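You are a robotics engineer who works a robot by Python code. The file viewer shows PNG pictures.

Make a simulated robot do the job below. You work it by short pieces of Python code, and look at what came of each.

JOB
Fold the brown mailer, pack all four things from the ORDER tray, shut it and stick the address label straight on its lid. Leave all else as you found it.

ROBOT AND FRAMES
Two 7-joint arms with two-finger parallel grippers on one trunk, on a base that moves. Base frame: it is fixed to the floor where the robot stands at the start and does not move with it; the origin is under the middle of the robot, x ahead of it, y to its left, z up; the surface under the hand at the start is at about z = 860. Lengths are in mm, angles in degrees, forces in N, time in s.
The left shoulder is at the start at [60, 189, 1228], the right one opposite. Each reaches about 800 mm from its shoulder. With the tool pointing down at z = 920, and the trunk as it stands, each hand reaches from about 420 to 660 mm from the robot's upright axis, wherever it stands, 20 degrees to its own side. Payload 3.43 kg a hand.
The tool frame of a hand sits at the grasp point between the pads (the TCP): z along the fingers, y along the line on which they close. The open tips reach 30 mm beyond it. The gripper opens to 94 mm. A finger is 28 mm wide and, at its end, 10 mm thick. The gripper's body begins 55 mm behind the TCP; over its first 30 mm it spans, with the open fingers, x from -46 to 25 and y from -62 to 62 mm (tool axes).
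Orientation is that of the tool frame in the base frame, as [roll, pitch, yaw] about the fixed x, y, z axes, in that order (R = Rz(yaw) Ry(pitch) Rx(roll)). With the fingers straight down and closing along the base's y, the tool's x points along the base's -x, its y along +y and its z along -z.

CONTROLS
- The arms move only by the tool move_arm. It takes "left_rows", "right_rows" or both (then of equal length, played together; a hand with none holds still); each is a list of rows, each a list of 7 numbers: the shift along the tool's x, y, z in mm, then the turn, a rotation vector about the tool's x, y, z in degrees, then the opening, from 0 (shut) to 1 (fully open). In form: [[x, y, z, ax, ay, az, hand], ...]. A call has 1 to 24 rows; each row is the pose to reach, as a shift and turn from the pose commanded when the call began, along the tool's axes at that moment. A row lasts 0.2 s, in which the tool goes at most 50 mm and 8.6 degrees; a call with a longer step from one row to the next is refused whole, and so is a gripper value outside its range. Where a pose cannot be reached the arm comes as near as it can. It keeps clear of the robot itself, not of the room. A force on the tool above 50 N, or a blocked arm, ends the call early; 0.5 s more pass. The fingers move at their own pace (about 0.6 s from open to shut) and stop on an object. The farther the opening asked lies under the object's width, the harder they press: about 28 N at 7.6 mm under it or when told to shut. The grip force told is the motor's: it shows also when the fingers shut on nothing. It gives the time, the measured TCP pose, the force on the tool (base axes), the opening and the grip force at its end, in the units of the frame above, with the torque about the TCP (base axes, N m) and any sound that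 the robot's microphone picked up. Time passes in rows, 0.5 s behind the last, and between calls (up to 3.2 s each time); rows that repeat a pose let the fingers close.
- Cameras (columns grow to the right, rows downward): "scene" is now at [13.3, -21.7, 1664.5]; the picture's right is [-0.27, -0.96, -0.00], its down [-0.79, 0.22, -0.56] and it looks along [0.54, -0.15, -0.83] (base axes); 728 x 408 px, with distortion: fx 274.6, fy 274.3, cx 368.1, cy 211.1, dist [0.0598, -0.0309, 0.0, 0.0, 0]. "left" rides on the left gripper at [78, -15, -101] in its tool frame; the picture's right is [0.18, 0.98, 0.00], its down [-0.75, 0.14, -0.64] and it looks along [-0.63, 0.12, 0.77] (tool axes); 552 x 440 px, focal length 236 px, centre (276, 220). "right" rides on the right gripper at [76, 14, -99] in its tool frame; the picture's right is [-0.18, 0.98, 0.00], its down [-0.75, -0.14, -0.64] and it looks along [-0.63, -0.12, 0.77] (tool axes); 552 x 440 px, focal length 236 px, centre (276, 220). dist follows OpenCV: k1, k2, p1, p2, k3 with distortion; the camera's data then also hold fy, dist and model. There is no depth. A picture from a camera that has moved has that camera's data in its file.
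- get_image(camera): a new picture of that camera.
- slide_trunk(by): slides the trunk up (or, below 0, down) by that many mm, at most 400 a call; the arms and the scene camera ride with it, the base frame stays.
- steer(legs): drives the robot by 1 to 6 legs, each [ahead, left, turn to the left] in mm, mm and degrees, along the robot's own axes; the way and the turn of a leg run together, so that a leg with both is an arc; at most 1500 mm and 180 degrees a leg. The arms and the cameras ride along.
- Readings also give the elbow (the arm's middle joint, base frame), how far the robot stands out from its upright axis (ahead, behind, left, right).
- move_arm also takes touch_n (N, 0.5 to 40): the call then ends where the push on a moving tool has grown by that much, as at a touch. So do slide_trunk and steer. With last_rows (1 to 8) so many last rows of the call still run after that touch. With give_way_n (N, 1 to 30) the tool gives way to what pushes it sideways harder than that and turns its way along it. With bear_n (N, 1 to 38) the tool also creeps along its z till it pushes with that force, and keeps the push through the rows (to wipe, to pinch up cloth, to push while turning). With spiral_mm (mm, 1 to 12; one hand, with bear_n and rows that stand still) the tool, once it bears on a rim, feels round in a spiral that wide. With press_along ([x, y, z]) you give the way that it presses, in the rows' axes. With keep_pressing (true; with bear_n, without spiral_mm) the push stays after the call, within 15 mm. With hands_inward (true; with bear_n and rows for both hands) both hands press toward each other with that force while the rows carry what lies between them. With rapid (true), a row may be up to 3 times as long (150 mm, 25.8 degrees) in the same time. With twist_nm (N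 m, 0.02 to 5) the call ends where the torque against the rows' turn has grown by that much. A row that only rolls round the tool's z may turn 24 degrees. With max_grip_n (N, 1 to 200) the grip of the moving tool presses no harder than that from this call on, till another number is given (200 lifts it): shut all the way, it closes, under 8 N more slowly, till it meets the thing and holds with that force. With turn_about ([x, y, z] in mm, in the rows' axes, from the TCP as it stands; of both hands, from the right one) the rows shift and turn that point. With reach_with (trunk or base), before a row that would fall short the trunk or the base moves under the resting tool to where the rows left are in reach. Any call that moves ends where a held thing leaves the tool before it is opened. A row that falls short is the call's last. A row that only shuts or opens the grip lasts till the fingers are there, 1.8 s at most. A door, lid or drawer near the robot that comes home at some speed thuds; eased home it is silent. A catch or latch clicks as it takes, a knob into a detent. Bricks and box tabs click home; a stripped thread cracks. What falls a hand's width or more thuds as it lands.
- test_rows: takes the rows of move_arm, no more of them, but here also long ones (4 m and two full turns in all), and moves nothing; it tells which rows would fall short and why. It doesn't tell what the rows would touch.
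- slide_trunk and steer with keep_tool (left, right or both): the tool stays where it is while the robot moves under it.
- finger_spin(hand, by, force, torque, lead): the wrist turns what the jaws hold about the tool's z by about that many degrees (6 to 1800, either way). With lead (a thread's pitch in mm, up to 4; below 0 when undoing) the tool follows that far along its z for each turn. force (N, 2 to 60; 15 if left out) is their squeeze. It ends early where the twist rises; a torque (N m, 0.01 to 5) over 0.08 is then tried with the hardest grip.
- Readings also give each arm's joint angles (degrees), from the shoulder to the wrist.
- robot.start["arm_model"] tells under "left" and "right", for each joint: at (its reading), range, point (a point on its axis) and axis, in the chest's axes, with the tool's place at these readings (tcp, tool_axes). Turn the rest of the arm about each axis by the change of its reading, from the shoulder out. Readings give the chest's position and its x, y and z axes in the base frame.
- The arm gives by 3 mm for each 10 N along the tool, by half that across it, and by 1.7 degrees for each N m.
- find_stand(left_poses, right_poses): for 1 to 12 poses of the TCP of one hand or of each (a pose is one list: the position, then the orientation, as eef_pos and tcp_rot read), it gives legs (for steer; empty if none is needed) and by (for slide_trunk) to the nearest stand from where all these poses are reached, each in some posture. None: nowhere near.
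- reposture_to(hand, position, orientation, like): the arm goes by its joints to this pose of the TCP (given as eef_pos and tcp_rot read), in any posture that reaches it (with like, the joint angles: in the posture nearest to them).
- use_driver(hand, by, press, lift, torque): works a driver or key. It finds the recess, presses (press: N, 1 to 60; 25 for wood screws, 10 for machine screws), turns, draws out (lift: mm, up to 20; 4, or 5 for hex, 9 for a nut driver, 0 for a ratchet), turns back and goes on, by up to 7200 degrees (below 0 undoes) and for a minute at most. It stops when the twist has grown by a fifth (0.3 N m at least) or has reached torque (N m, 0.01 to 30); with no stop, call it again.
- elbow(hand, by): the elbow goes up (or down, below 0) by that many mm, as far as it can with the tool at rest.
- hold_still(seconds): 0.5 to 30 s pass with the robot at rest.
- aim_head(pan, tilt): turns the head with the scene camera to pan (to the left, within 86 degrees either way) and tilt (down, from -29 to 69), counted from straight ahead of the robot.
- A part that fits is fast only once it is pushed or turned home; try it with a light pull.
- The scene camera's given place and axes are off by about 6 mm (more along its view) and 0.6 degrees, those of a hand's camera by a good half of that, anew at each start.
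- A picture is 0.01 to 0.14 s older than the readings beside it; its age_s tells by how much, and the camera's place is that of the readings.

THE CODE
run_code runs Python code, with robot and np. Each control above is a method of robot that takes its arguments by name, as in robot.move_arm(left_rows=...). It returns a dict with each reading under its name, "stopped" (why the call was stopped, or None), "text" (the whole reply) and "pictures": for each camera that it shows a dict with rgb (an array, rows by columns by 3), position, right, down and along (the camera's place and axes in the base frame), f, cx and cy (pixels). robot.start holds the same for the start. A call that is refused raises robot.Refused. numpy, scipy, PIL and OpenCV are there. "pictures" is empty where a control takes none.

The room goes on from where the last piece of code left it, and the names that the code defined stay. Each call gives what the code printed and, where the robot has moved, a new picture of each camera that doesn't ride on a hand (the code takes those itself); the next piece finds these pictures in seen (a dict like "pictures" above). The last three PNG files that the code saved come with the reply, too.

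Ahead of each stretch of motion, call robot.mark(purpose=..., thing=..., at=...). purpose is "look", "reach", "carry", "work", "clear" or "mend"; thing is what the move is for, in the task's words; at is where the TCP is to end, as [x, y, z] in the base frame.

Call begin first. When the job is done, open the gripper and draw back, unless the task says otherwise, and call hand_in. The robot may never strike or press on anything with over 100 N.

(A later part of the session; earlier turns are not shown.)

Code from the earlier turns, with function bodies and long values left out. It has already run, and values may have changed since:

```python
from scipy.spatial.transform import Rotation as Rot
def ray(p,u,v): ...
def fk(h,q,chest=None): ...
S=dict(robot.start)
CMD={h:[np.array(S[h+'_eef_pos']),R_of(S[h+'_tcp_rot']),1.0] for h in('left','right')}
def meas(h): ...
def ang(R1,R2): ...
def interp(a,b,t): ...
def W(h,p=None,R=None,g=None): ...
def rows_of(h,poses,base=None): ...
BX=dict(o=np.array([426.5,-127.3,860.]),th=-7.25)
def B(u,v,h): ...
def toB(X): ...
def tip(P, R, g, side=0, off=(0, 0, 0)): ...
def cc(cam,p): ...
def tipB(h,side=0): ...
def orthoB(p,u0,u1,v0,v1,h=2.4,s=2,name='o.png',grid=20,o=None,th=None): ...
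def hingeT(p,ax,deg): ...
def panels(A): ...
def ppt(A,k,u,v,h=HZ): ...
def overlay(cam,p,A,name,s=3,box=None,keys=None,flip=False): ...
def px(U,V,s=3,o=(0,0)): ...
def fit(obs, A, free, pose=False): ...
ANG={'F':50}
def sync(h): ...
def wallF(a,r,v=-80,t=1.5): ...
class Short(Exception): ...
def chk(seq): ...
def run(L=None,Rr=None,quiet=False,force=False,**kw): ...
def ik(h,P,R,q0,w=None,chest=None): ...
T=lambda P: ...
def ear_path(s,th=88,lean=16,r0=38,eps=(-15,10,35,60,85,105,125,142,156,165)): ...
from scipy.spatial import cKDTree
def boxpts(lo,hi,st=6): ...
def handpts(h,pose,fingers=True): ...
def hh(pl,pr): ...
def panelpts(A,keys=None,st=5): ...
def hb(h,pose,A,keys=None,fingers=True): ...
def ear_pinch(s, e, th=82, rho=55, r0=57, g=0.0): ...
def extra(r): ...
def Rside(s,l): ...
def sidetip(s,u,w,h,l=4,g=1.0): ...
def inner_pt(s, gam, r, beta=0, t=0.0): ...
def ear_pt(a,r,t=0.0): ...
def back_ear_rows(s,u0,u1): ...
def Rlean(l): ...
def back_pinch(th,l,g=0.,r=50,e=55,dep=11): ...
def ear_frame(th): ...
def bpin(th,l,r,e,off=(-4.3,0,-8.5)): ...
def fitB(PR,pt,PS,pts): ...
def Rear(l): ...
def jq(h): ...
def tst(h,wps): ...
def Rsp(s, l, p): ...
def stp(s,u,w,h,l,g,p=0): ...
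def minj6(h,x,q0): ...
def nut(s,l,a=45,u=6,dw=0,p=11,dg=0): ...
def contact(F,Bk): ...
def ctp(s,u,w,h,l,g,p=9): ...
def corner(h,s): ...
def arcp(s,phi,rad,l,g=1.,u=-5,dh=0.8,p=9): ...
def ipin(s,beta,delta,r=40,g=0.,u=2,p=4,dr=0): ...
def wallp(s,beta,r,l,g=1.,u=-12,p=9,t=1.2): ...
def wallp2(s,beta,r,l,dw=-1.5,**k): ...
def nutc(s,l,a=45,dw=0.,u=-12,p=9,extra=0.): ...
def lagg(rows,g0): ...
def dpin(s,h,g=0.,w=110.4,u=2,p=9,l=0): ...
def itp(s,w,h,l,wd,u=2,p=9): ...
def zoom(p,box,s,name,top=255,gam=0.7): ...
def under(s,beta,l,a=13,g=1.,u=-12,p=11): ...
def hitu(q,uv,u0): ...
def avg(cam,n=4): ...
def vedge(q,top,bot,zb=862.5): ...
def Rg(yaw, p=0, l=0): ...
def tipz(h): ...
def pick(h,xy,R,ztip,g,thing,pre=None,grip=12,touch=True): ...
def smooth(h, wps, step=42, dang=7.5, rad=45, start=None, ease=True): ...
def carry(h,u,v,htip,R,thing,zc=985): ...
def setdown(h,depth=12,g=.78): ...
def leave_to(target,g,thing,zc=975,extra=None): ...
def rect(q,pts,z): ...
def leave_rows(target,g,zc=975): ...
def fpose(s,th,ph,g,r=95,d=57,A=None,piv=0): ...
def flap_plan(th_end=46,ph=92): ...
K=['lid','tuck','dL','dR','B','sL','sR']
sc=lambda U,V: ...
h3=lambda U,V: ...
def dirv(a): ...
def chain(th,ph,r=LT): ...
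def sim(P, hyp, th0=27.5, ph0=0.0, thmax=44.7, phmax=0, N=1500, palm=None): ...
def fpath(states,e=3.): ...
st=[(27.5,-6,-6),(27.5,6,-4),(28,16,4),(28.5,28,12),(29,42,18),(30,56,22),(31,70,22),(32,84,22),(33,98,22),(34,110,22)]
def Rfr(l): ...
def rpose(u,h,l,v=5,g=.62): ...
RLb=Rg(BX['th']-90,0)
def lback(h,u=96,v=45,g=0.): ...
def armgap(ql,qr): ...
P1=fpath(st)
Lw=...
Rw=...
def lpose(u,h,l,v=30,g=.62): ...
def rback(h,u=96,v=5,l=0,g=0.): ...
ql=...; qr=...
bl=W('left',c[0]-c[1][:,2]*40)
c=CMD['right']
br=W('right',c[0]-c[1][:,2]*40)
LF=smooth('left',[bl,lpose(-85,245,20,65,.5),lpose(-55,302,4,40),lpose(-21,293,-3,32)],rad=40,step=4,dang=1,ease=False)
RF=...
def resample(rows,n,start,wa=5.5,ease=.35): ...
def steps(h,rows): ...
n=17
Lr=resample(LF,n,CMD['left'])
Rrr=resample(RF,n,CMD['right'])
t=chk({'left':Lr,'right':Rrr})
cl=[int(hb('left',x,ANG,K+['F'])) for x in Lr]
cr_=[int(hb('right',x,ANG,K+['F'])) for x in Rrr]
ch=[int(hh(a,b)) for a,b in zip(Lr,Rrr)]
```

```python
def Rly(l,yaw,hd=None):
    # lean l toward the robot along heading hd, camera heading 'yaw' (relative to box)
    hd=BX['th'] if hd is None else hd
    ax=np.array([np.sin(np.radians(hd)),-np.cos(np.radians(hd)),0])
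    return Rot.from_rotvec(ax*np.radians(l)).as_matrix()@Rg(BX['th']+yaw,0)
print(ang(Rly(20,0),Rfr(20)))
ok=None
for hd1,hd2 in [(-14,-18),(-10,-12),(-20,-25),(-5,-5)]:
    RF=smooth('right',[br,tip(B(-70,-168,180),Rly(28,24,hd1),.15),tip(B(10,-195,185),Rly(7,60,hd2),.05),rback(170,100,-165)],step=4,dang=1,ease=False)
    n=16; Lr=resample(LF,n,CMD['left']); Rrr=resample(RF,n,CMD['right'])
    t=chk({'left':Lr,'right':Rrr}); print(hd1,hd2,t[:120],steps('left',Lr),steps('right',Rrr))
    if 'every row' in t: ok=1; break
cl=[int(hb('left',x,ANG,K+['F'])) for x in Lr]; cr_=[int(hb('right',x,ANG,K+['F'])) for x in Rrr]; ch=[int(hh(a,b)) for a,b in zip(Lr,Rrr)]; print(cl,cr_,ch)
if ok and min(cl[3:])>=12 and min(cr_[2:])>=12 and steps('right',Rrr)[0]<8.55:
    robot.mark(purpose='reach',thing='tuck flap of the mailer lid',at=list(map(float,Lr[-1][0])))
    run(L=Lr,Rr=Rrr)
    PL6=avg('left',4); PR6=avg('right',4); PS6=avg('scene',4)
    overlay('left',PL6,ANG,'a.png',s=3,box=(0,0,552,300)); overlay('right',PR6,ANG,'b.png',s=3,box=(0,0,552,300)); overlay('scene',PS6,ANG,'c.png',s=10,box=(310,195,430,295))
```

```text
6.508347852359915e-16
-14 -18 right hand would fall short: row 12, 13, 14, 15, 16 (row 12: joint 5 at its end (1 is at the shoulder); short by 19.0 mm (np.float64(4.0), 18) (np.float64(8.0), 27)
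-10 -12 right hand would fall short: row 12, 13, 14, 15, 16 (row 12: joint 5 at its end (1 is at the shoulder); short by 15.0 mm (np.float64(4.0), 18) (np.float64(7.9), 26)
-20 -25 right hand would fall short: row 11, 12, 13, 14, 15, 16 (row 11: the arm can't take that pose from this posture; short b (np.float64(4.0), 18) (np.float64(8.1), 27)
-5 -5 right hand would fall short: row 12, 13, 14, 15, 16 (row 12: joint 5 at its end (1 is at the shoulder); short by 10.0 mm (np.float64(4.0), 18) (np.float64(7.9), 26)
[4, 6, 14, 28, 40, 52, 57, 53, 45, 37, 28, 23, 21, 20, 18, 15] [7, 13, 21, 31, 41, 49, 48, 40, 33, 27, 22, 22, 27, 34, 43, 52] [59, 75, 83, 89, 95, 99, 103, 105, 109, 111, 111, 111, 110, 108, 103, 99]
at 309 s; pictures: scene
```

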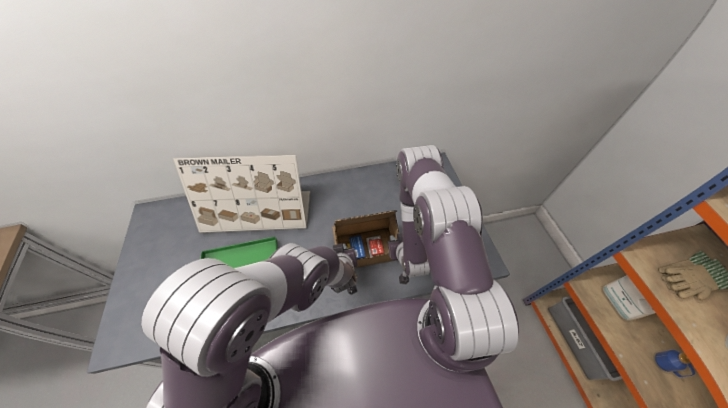

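```python
import itertools
res=[]
for (v1,l1),(u2,v2,y2),hd in itertools.product([(-150,22),(-135,18),(-165,20)],[(0,-185,0),(0,-185,15),(10,-185,-10)],[-5,-15]):
    RF=smooth('right',[br,tip(B(-65,v1,165),Rly(l1,0,hd),.15),tip(B(u2,v2,165),Rly(0,y2,hd),.05),tip(B(70,-200,168),Rly(0,55),.0),rback(170,100,-165)],step=4,dang=1,ease=False,rad=30)
    n=21; Rrr=resample(RF,n,CMD['right'],ease=.2)
    t=chk({'right':Rrr}); m=min(hb('right',x,ANG,K+['F']) for x in Rrr[3:])
    print(v1,l1,u2,v2,y2,hd,t[:75],steps('right',Rrr),round(m))
    if 'every row' in t: res.append((m,RF))
```

```text
-150 22 0 -185 0 -5 right hand would fall short: row 8, 9, 10, 11, 12, 13, 14, 15, 16, 17, 18,  (np.float64(7.1), 29) 4
-150 22 0 -185 0 -15 every row is in reach (np.float64(7.1), 29) 1
-150 22 0 -185 15 -5 right hand would fall short: row 9, 10, 11, 12, 13, 14, 15, 16, 17, 18, 19, (np.float64(6.6), 27) 4
-150 22 0 -185 15 -15 right hand would fall short: row 8, 9, 10, 11, 12, 13, 14, 15, 16, 17, 18,  (np.float64(6.7), 27) 2
-150 22 10 -185 -10 -5 right hand would fall short: row 7, 8, 9, 10, 11, 12, 13, 14, 15, 16, 17, 1 (np.float64(7.5), 31) 9
-150 22 10 -185 -10 -15 every row is in reach (np.float64(7.5), 31) 5
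-135 18 0 -185 0 -5 right hand would fall short: row 8, 9, 10, 11, 12, 13, 14, 15, 16, 17, 18,  (np.float64(7.1), 33) 0
-135 18 0 -185 0 -15 every row is in reach (np.float64(7.1), 34) 1
-135 18 0 -185 15 -5 right hand would fall short: row 8, 9, 10, 11, 12, 13, 14, 15, 16, 17, 18,  (np.float64(6.7), 28) 2
-135 18 0 -185 15 -15 right hand would fall short: row 8, 9, 10, 11, 12, 13, 14, 15, 16, 17, 18,  (np.float64(6.7), 28) 1
-135 18 10 -185 -10 -5 right hand would fall short: row 7, 8, 9, 10, 11, 12, 13, 14, 15, 16, 17, 1 (np.float64(7.6), 35) 2
-135 18 10 -185 -10 -15 every row is in reach (np.float64(7.6), 36) 2
-165 20 0 -185 0 -5 right hand would fall short: row 8, 9, 10, 11, 12, 13, 14, 15, 16, 17, 18,  (np.float64(7.1), 29) 12
-165 20 0 -185 0 -15 every row is in reach (np.float64(7.1), 29) 8
-165 20 0 -185 15 -5 right hand would fall short: row 9, 10, 11, 12, 13, 14, 15, 16, 17, 18, 19, (np.float64(6.7), 27) 10
-165 20 0 -185 15 -15 every row is in reach (np.float64(6.7), 28) 7
-165 20 10 -185 -10 -5 right hand would fall short: row 7, 8, 9, 10, 11, 12, 13, 14, 15, 16, 17, 1 (np.float64(7.5), 31) 15
-165 20 10 -185 -10 -15 every row is in reach (np.float64(7.6), 31) 12
at 309 s; pictures: scene
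```

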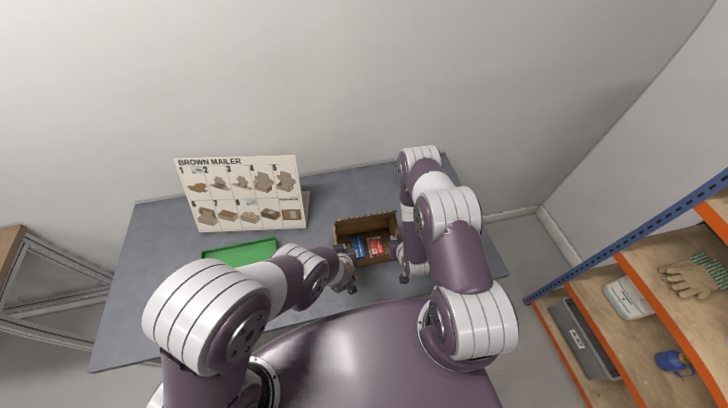

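```python
ok=None
for hd,v1,v2 in [(-17,-180,-192),(-15,-178,-190),(-19,-180,-192),(-15,-165,-185)]:
    RF=smooth('right',[br,tip(B(-65,v1,165),Rly(20,0,hd),.15),tip(B(8,v2,165),Rly(0,0,hd),.05),tip(B(70,-200,168),Rly(0,55),.0),rback(170,100,-165)],step=4,dang=1,ease=False,rad=30)
    n=19; Rrr=resample(RF,n,CMD['right'],ease=.2); Lr=resample(LF,n,CMD['left'])
    t=chk({'left':Lr,'right':Rrr}); print(hd,t[:100],steps('right',Rrr))
    if 'every row' in t: ok=1; break
cl=[int(hb('left',x,ANG,K+['F'])) for x in Lr]; cr_=[int(hb('right',x,ANG,K+['F'])) for x in Rrr]; ch=[int(hh(a,b)) for a,b in zip(Lr,Rrr)]; print(cl,cr_,ch)
if ok and min(cl[3:])>=12 and min(cr_[2:])>=11 and steps('right',Rrr)[0]<8.55:
    robot.mark(purpose='reach',thing='tuck flap of the mailer lid',at=list(map(float,Lr[-1][0])))
    run(L=Lr,Rr=Rrr)
    PL6=avg('left',4); PR6=avg('right',4); PS6=avg('scene',4)
    overlay('left',PL6,ANG,'a.png',s=3,box=(0,0,552,300)); overlay('right',PR6,ANG,'b.png',s=3,box=(0,0,552,300)); overlay('scene',PS6,ANG,'c.png',s=10,box=(310,195,430,295))
```

```text
-17 every row is in reach (np.float64(7.9), 32)
[4, 6, 8, 19, 31, 41, 52, 55, 56, 50, 43, 36, 29, 24, 21, 21, 20, 17, 15] [10, 12, 26, 34, 19, 22, 28, 35, 41, 47, 51, 54, 56, 56, 55, 54, 52, 52, 52] [61, 80, 98, 115, 126, 133, 144, 152, 158, 160, 157, 150, 142, 134, 126, 119, 111, 104, 99]
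 left: p[446.9, -101.3, 1184.4] r[-179.8, -2.9, 174.5] F[0.4, 0.2, -0.6] T[0.01, 0.02, -0.05] w57.8 g0.0 q[-36, 59, -14, 90, 2, 47, 29]
 right: p[545.8, -310.0, 1062.9] r[179.9, 0.0, -95.5] F[0.0, -0.1, -0.1] T[-0.01, -0.02, 0.0] w0.0 g21.7 q[14, 72, -5, 77, 0, 36, -98]
at 313 s; pictures: scene, a.png, b.png, c.png
```

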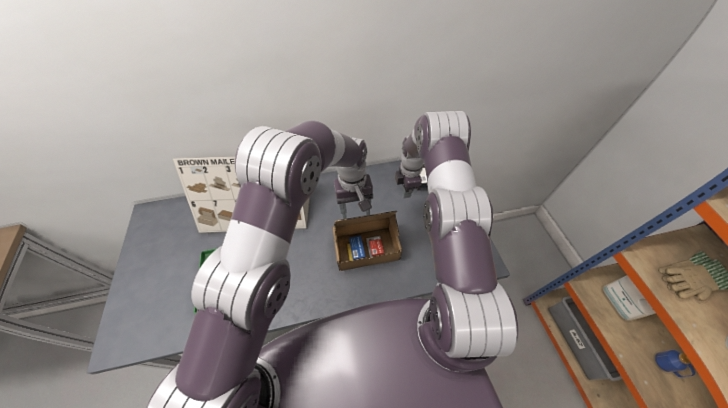

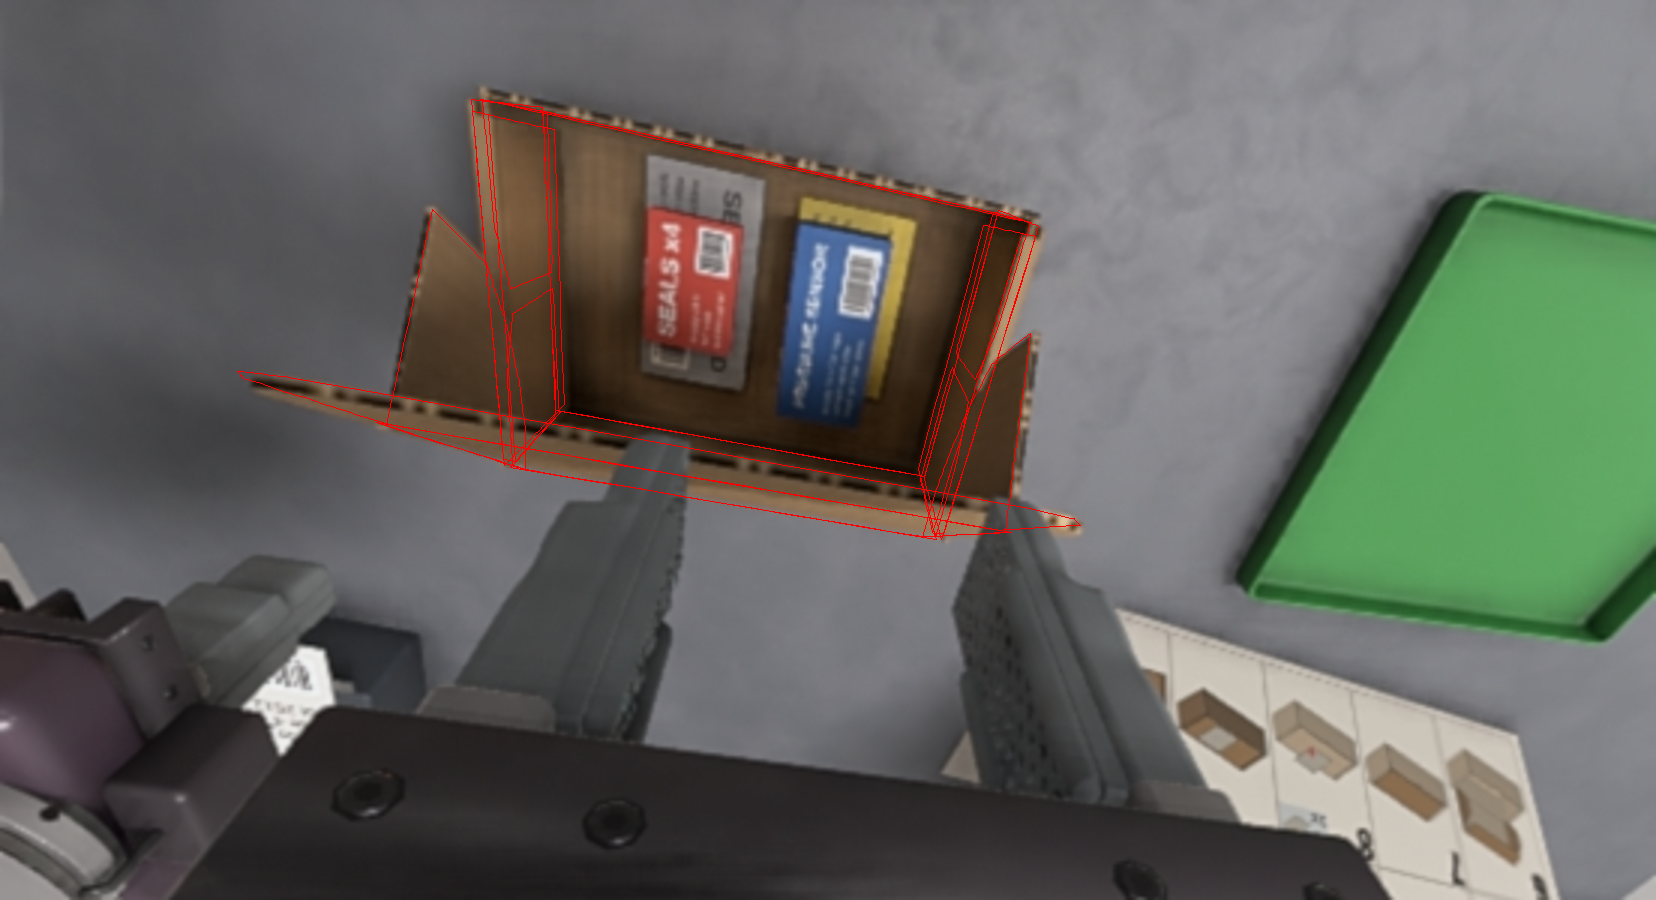

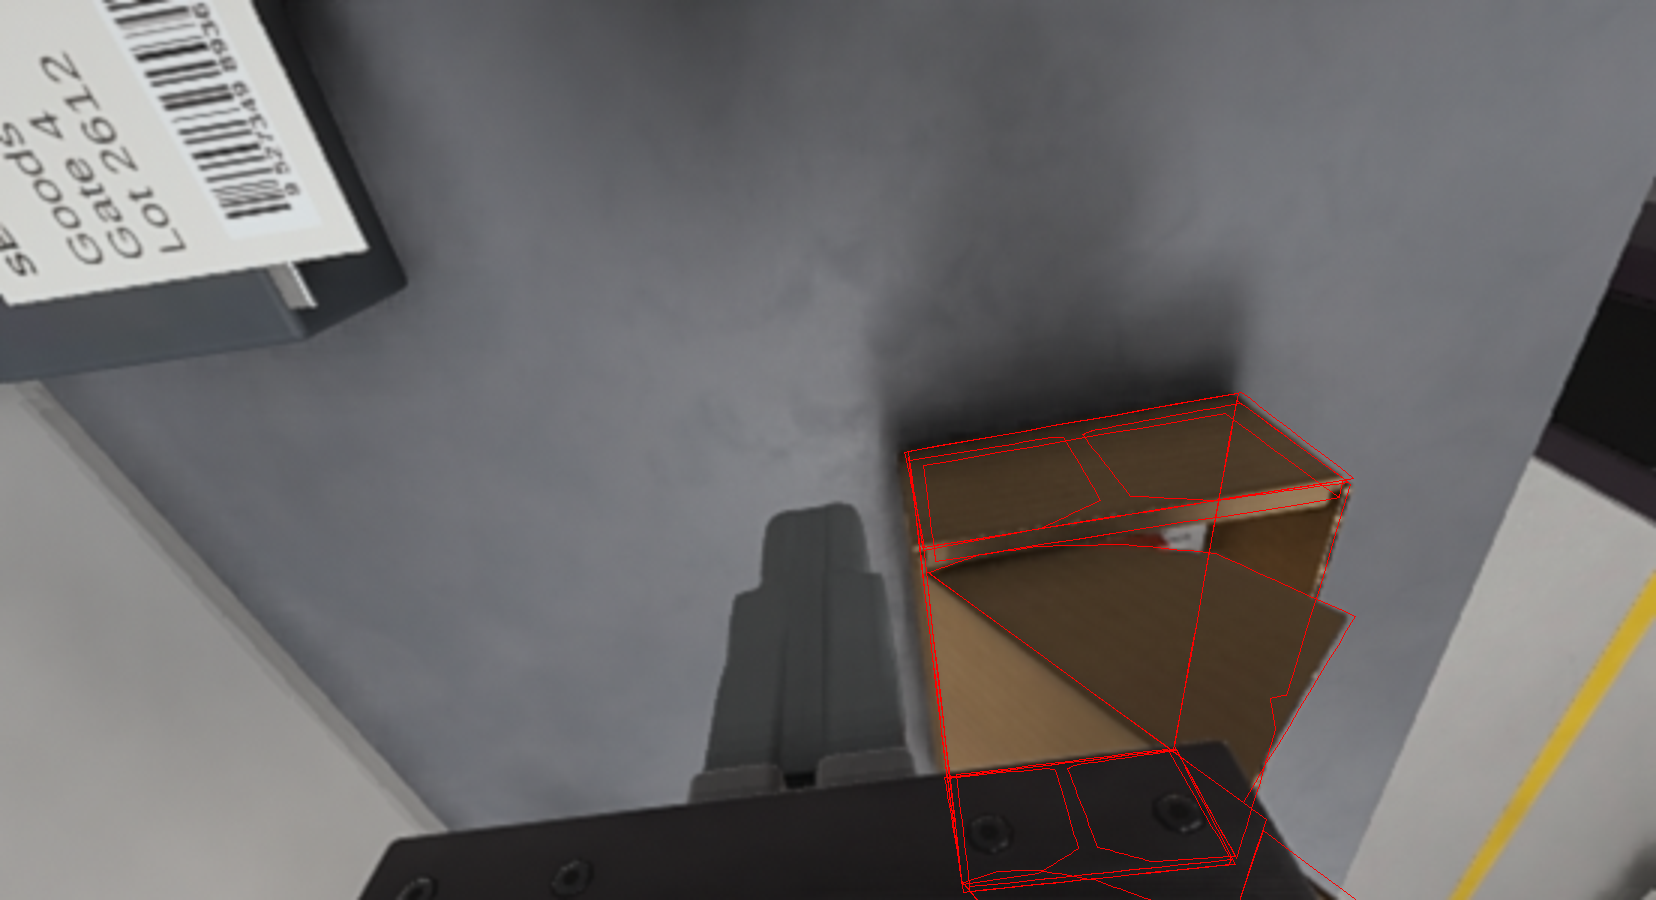

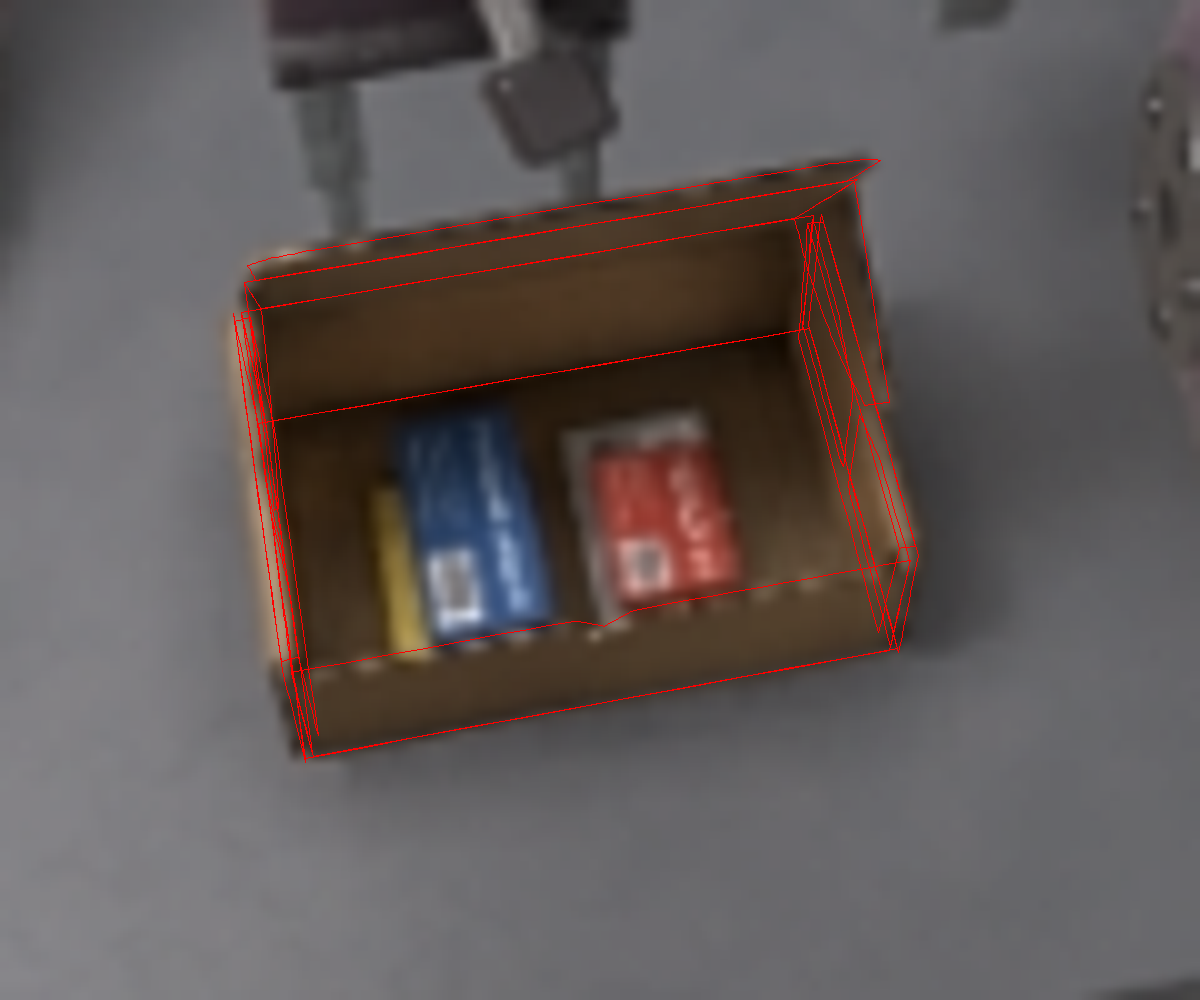

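```python
print(ppt(ANG,'tuck',372,0).round(1),tipB('left').round(1))
st1=[(27.5,-5,-4.5),(27.5,1,-4),(27.6,7,-2),(27.9,13,2),(28.2,19,6),(28.5,25,10),(28.8,31,13.5),(29.1,37,16.5),(29.4,43,19),(29.7,49,21),(30,55,23)]
Pp=fpath(st1); Lr=[lpose(u,h,l,32) for u,h,l in Pp]
print(steps('left',Lr))
robot.mark(purpose='work',thing='tuck flap of the mailer lid',at=list(map(float,Lr[-1][0])))
r=run(L=Lr,touch_n=10); print(tipB('left').round(1),np.round(Pp[-1],1))
PL7=avg('left',4); PR7=avg('right',4); PS7=avg('scene',4)
A2=dict(ANG,lid=31.3,tuck=55)
overlay('left',PL7,A2,'a.png',s=3,box=(0,0,552,300)); overlay('right',PR7,A2,'b.png',s=3,box=(0,0,552,300)); overlay('scene',PS7,A2,'c.png',s=10,box=(310,195,430,295))
```

```text
[-27.8   0.  277.5] [-20.7  32.6 294.4]
(np.float64(4.0), 13)
 left: p[374.9, -94.9, 1099.2] r[-179.8, 22.9, 174.6] F[-2.0, 0.4, 3.6] T[-0.05, 0.03, 0.02] w57.8 g0.1 q[-50, 40, 27, 99, -101, 16, 143]
[-79.8  32.1 211.6] [-78.  210.3  23. ]
at 318 s; pictures: scene, a.png, b.png, c.png
```

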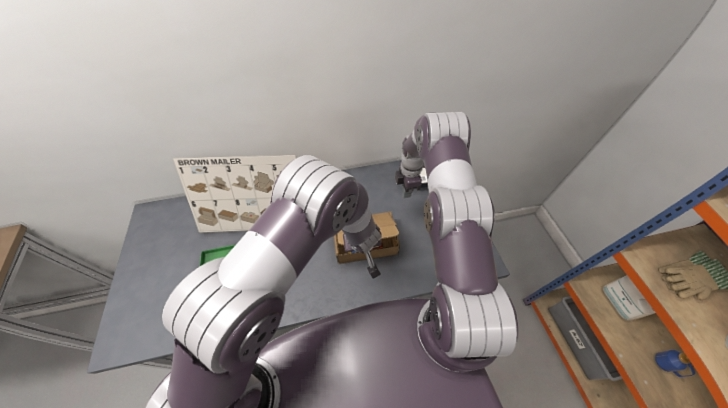

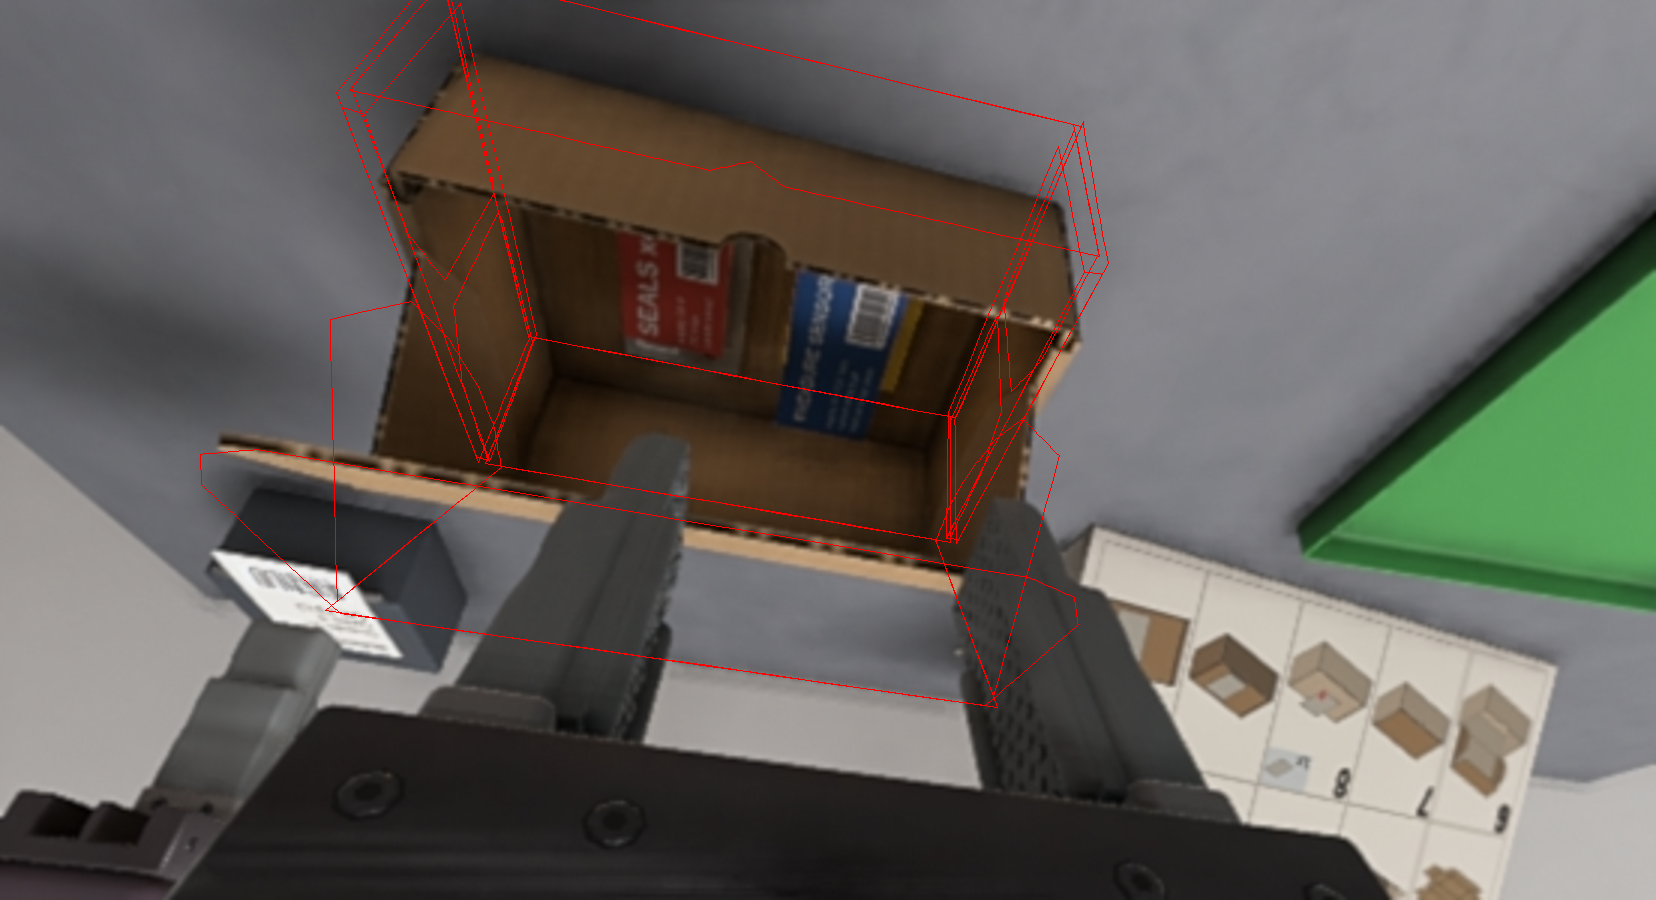

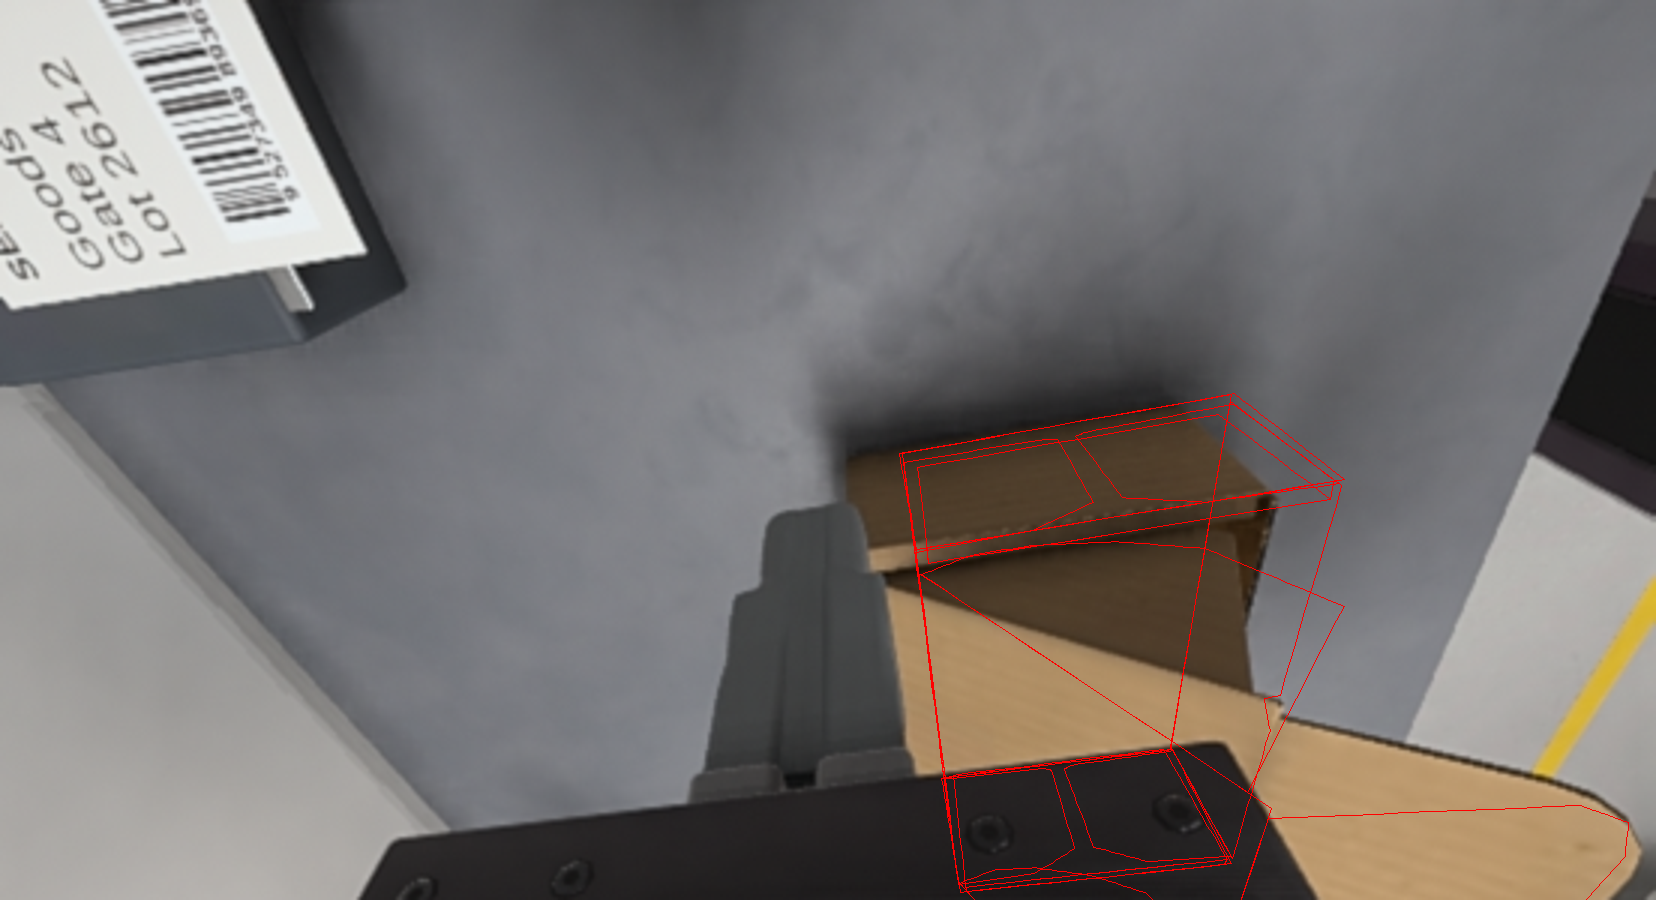

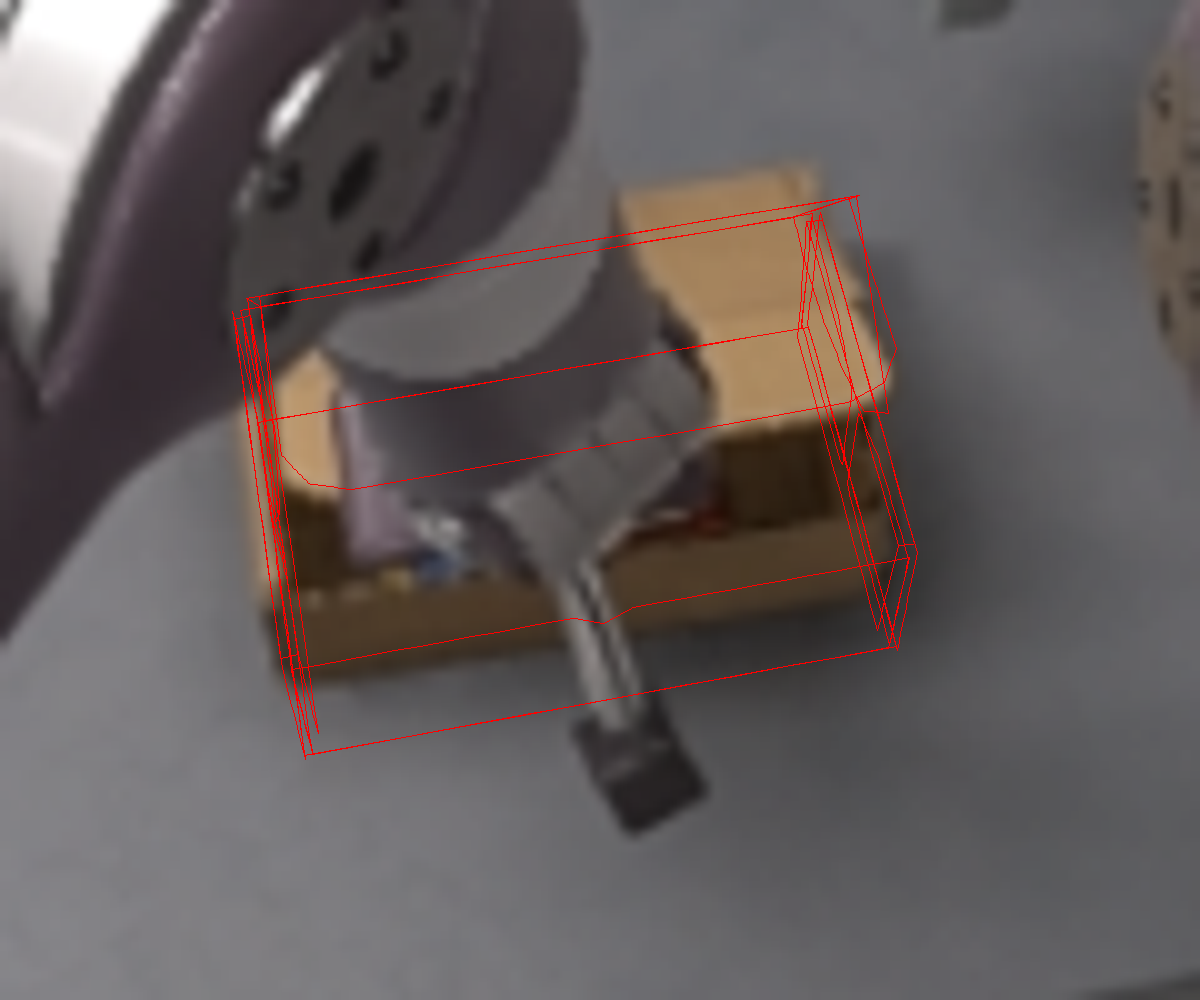

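```python
A2=dict(ANG,lid=50,tuck=12,dL=88.5,dR=88.5)
BXo_before=BX['o'].copy()
obs=[('left',PL7,'F',(-153.4,-109.5),h3(398,171)),('left',PL7,'F',(-153.4,109.5),h3(1073,333)),('left',PL7,'F',(-153.4,-10.7),h3(722,244)),('left',PL7,'F',(-153.4,10.7),h3(788,266)),
     ('left',PL7,'base',(-71,-112.5),h3(468,56)),('left',PL7,'base',(-71,112.5),h3(1062,206)),
     ('right',PR7,'lid',(293,-102),h3(1282,704)),('right',PR7,'tuck',(293,-98),h3(1284,718)),('right',PR7,'oR',(72.5,-112.5),h3(848,459)),('right',PR7,'oR',(-72.5,-112.5),h3(1168,409)),('right',PR7,'oR',(-72.5,-196.3),h3(1275,493)),
     ('right',PR7,'tuck',(367,-91),h3(1630,822)),('left',PL7,'tuck',(355,-98),h3(222,443))]
fit(obs,A2,['lid','tuck','F'],pose=True)
print(toB(BXo_before).round(1),ppt(A2,'tuck',372,32).round(1),tipB('left').round(1))
overlay('left',PL7,A2,'a.png',s=3,box=(0,0,552,300)); overlay('right',PR7,A2,'b.png',s=3,box=(0,0,552,300)); overlay('scene',PS7,A2,'c.png',s=10,box=(310,195,430,295))
```

```text
{'lid': 53.4, 'tuck': 5.6, 'F': 86.8} pose [ 488.4 -136.   860. ] -7.04 res [-1.7 -0.1 -0.1 -0.5 -0.   1.5  0.  -0.6  1.3 -0.3 -1.8  0.6 -2.5  0.  -4.3 -1.1  0.8  1.3  3.8  1.3 -1.   3.   3.2  1.6 -0.9 -1.9]
[-25.4  -2.8   0. ] [-103.3   32.   211.9] [-106.    27.1  211.6]
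at 318 s; pictures: a.png, b.png, c.png
```

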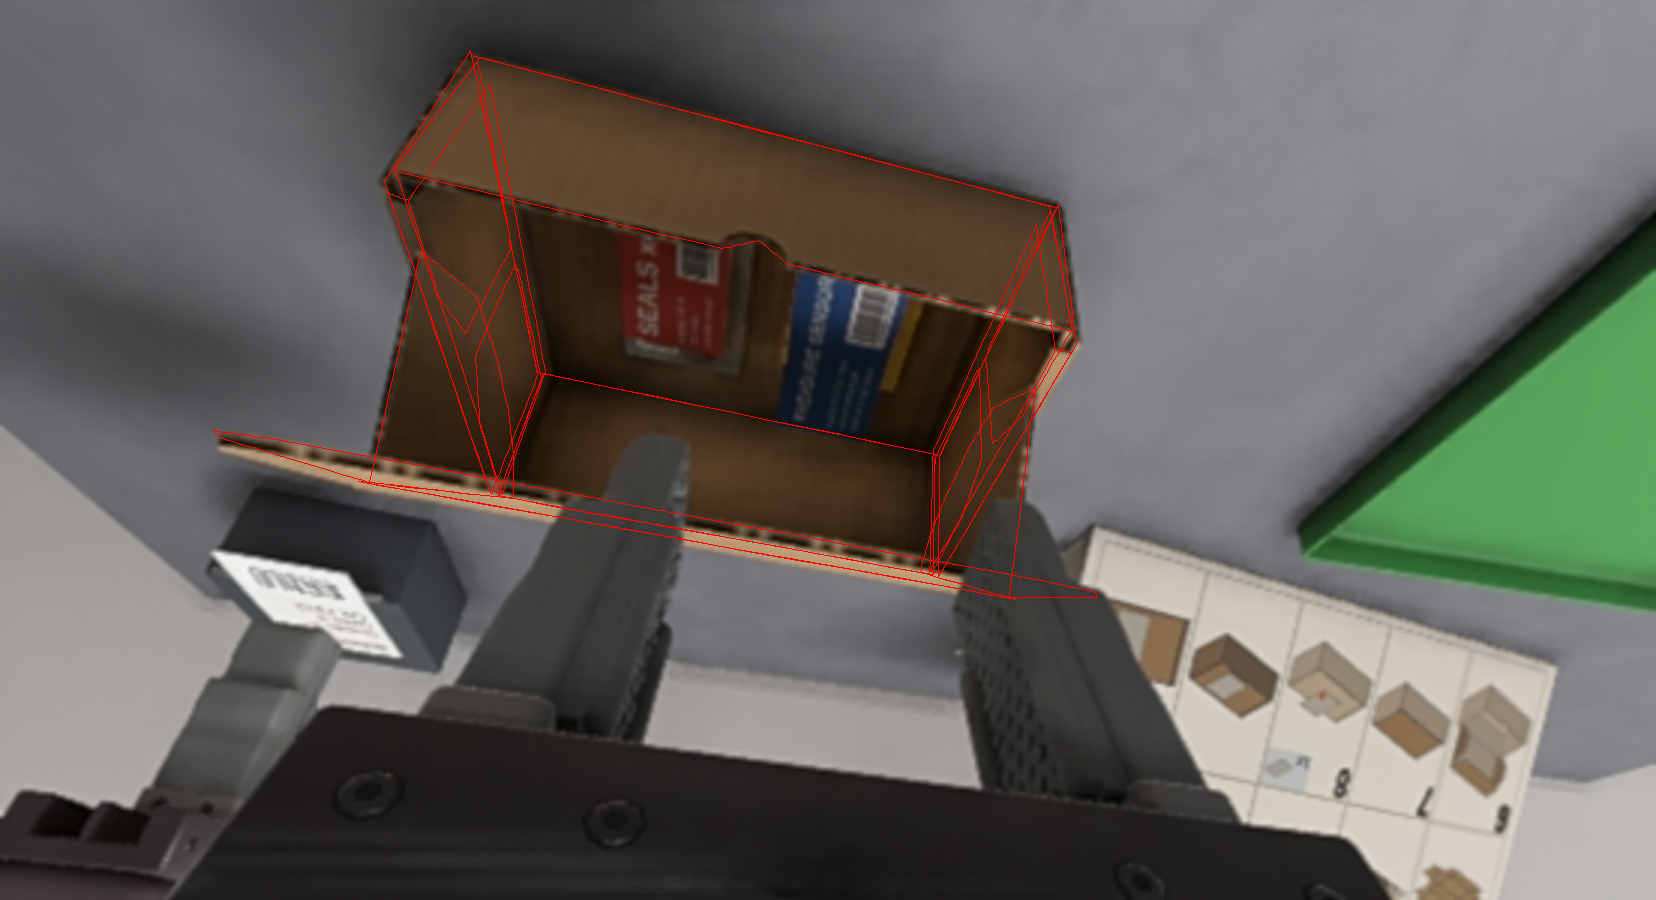

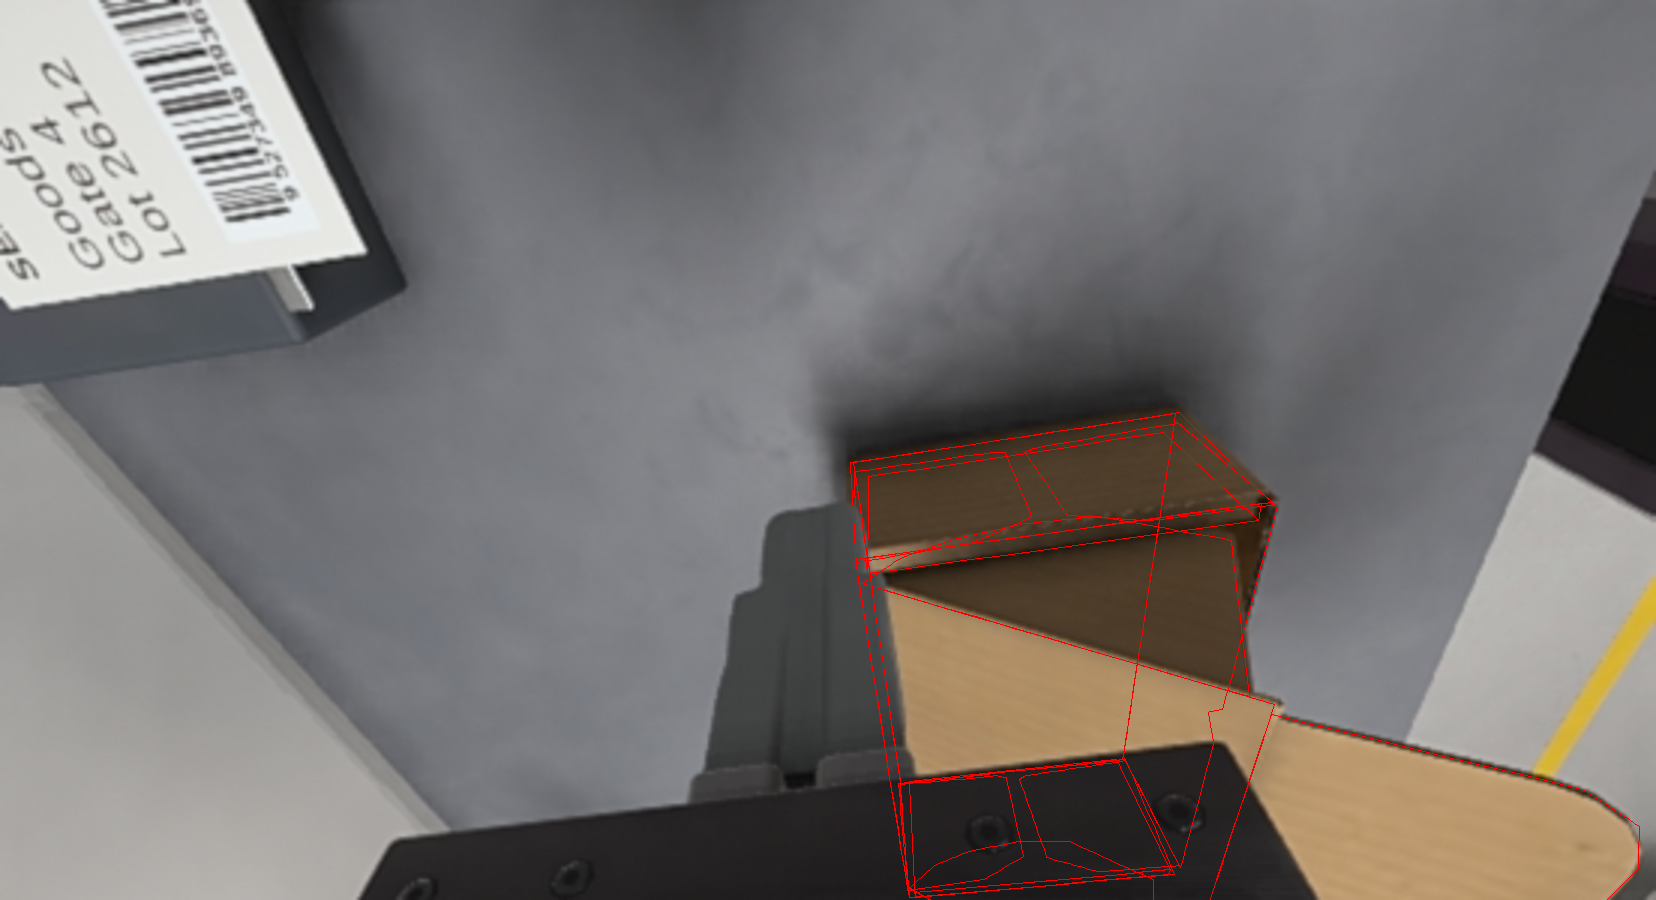

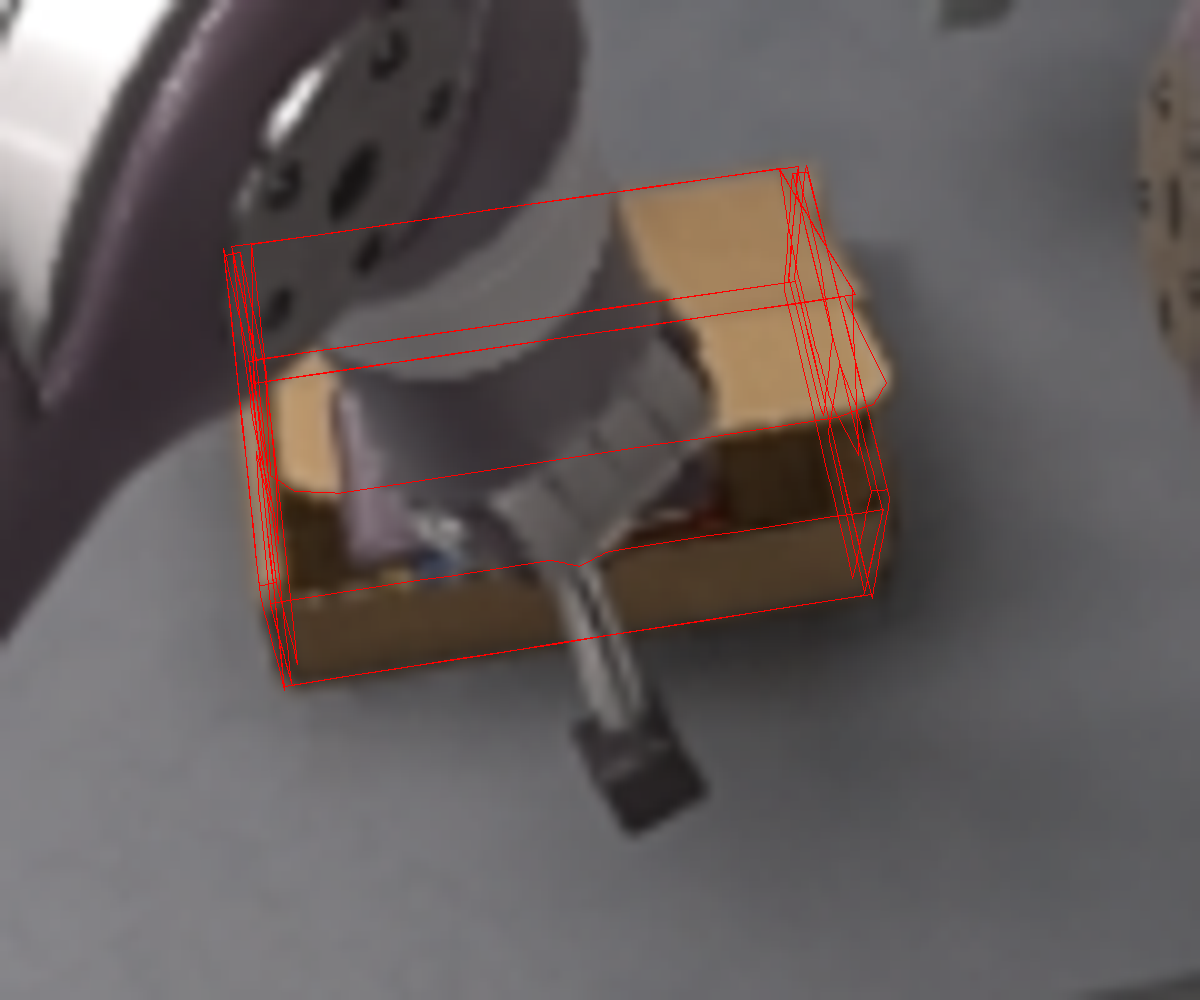

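```python
ANG.update(A2)
q=cc('right',PR7); P_,R_=meas('right')
def intool(q,P,R,U,V,ax,val):
    d=R.T@ray(q,*px(U,V)); o=R.T@(q['position']-P); return (o+d*(val-o[ax])/d[ax]).round(1)
for n,p in [('tipL',(766,525)),('tipR',(860,515)),('stepL0',(762,588)),('stepL',(735,597)),('stepR0',(868,572)),('stepR',(883,574)),('rootL',(707,770)),('rootR',(905,748)),('carL',(695,778)),('carR',(912,752))]: print(n,intool(q,P_,R_,*p,0,14))
for n,p in [('palmL',(395,840)),('palmR',(1225,742)),('palmR2',(1315,900))]: print(n,intool(q,P_,R_,*p,0,25),intool(q,P_,R_,*p,2,-55))
print(toB(meas('left')[0]),tipB('right'))
def Rfr(l,yaw=0): return Rg(BX['th'],l)@Rot.from_euler('z',yaw,degrees=True).as_matrix()
for lm in (35,40,45):
    stt=[(52,7,28),(52,10,lm-4),(51.5,18,lm),(51,30,lm),(50,45,lm),(48,60,lm),(47,75,lm),(46,90,lm-5),(46,105,30),(47,112,25)]
    rows=[lpose(u,h,l,27) for u,h,l in fpath(stt)]
    print(lm,tst('left',rows))
```

```text
tipL [14.  -6.5 22.8]
tipR [14.  12.7 20.3]
stepL0 [14.  -5.6 -0.4]
stepL [ 14.  -10.4  -1.9]
stepR0 [14.  13.4 -0.7]
stepR [14. 16. -2.]
rootL [ 14.  -10.  -42.5]
rootR [ 14.   16.3 -43.1]
carL [ 14.  -11.5 -43.6]
carR [ 14.   17.2 -43.9]
palmL [ 25.  -40.9 -57.4] [ 22.2 -43.8 -55. ]
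palmR [ 25.   47.5 -57.9] [ 21.6  49.2 -55. ]
palmR2 [ 25.   47.2 -74.9] [-11.3  65.6 -55. ]
[-117.6953124    26.87233824  239.2       ] [  77.63487452 -167.6401757   172.6       ]
35 every row is in reach
40 every row is in reach
45 every row is in reach
at 318 s; pictures: scene
```

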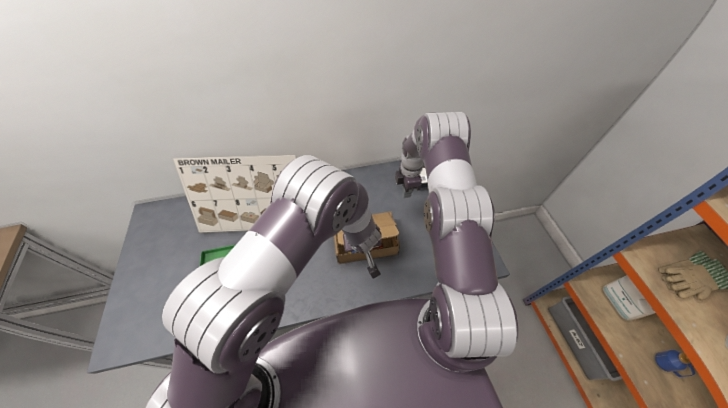

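```python
Rrr=smooth('right',[rback(150,103,-60),rback(120,100,20),rback(50,94,20)],rad=35,step=36)
print([int(hb('right',x,ANG,K)) for x in Rrr],[int(hh(CMD['left'],x)) for x in Rrr])
qr=np.array(S['right_joint angles']); ql=np.array(S['left_joint angles'])
qr2,e=ik('right',Rrr[-1][0],Rrr[-1][1],qr); print(qr2.round(0),e,armgap(ql,qr2))
robot.mark(purpose='reach',thing='back wall of the mailer, to steady it',at=list(map(float,rback(50,88,20)[0])))
r=run(Rr=Rrr); print(tipB('right').round(1))
PR8=avg('right',4); PL8=avg('left',4)
overlay('right',PR8,ANG,'b.png',s=3,box=(0,0,552,300)); overlay('left',PL8,ANG,'a.png',s=3,box=(0,0,552,300))
```

```text
[73, 64, 64, 60, 53, 42, 20, 6, 1] [128, 120, 121, 126, 127, 124, 120, 117, 116]
[ -7. 101.  -7.  42.   0.  44. -76.] 0.025311862505784637 103.0078489116484
 right: p[581.8, -126.9, 942.1] r[-179.8, 0.0, -97.1] F[0.3, 0.1, -0.1] T[0.01, -0.01, 0.0] w0.0 g22.0 q[-7, 99, -5, 43, 0, 43, -76]
[91.7 20.5 52.1]
at 321 s; pictures: scene, b.png, a.png
```

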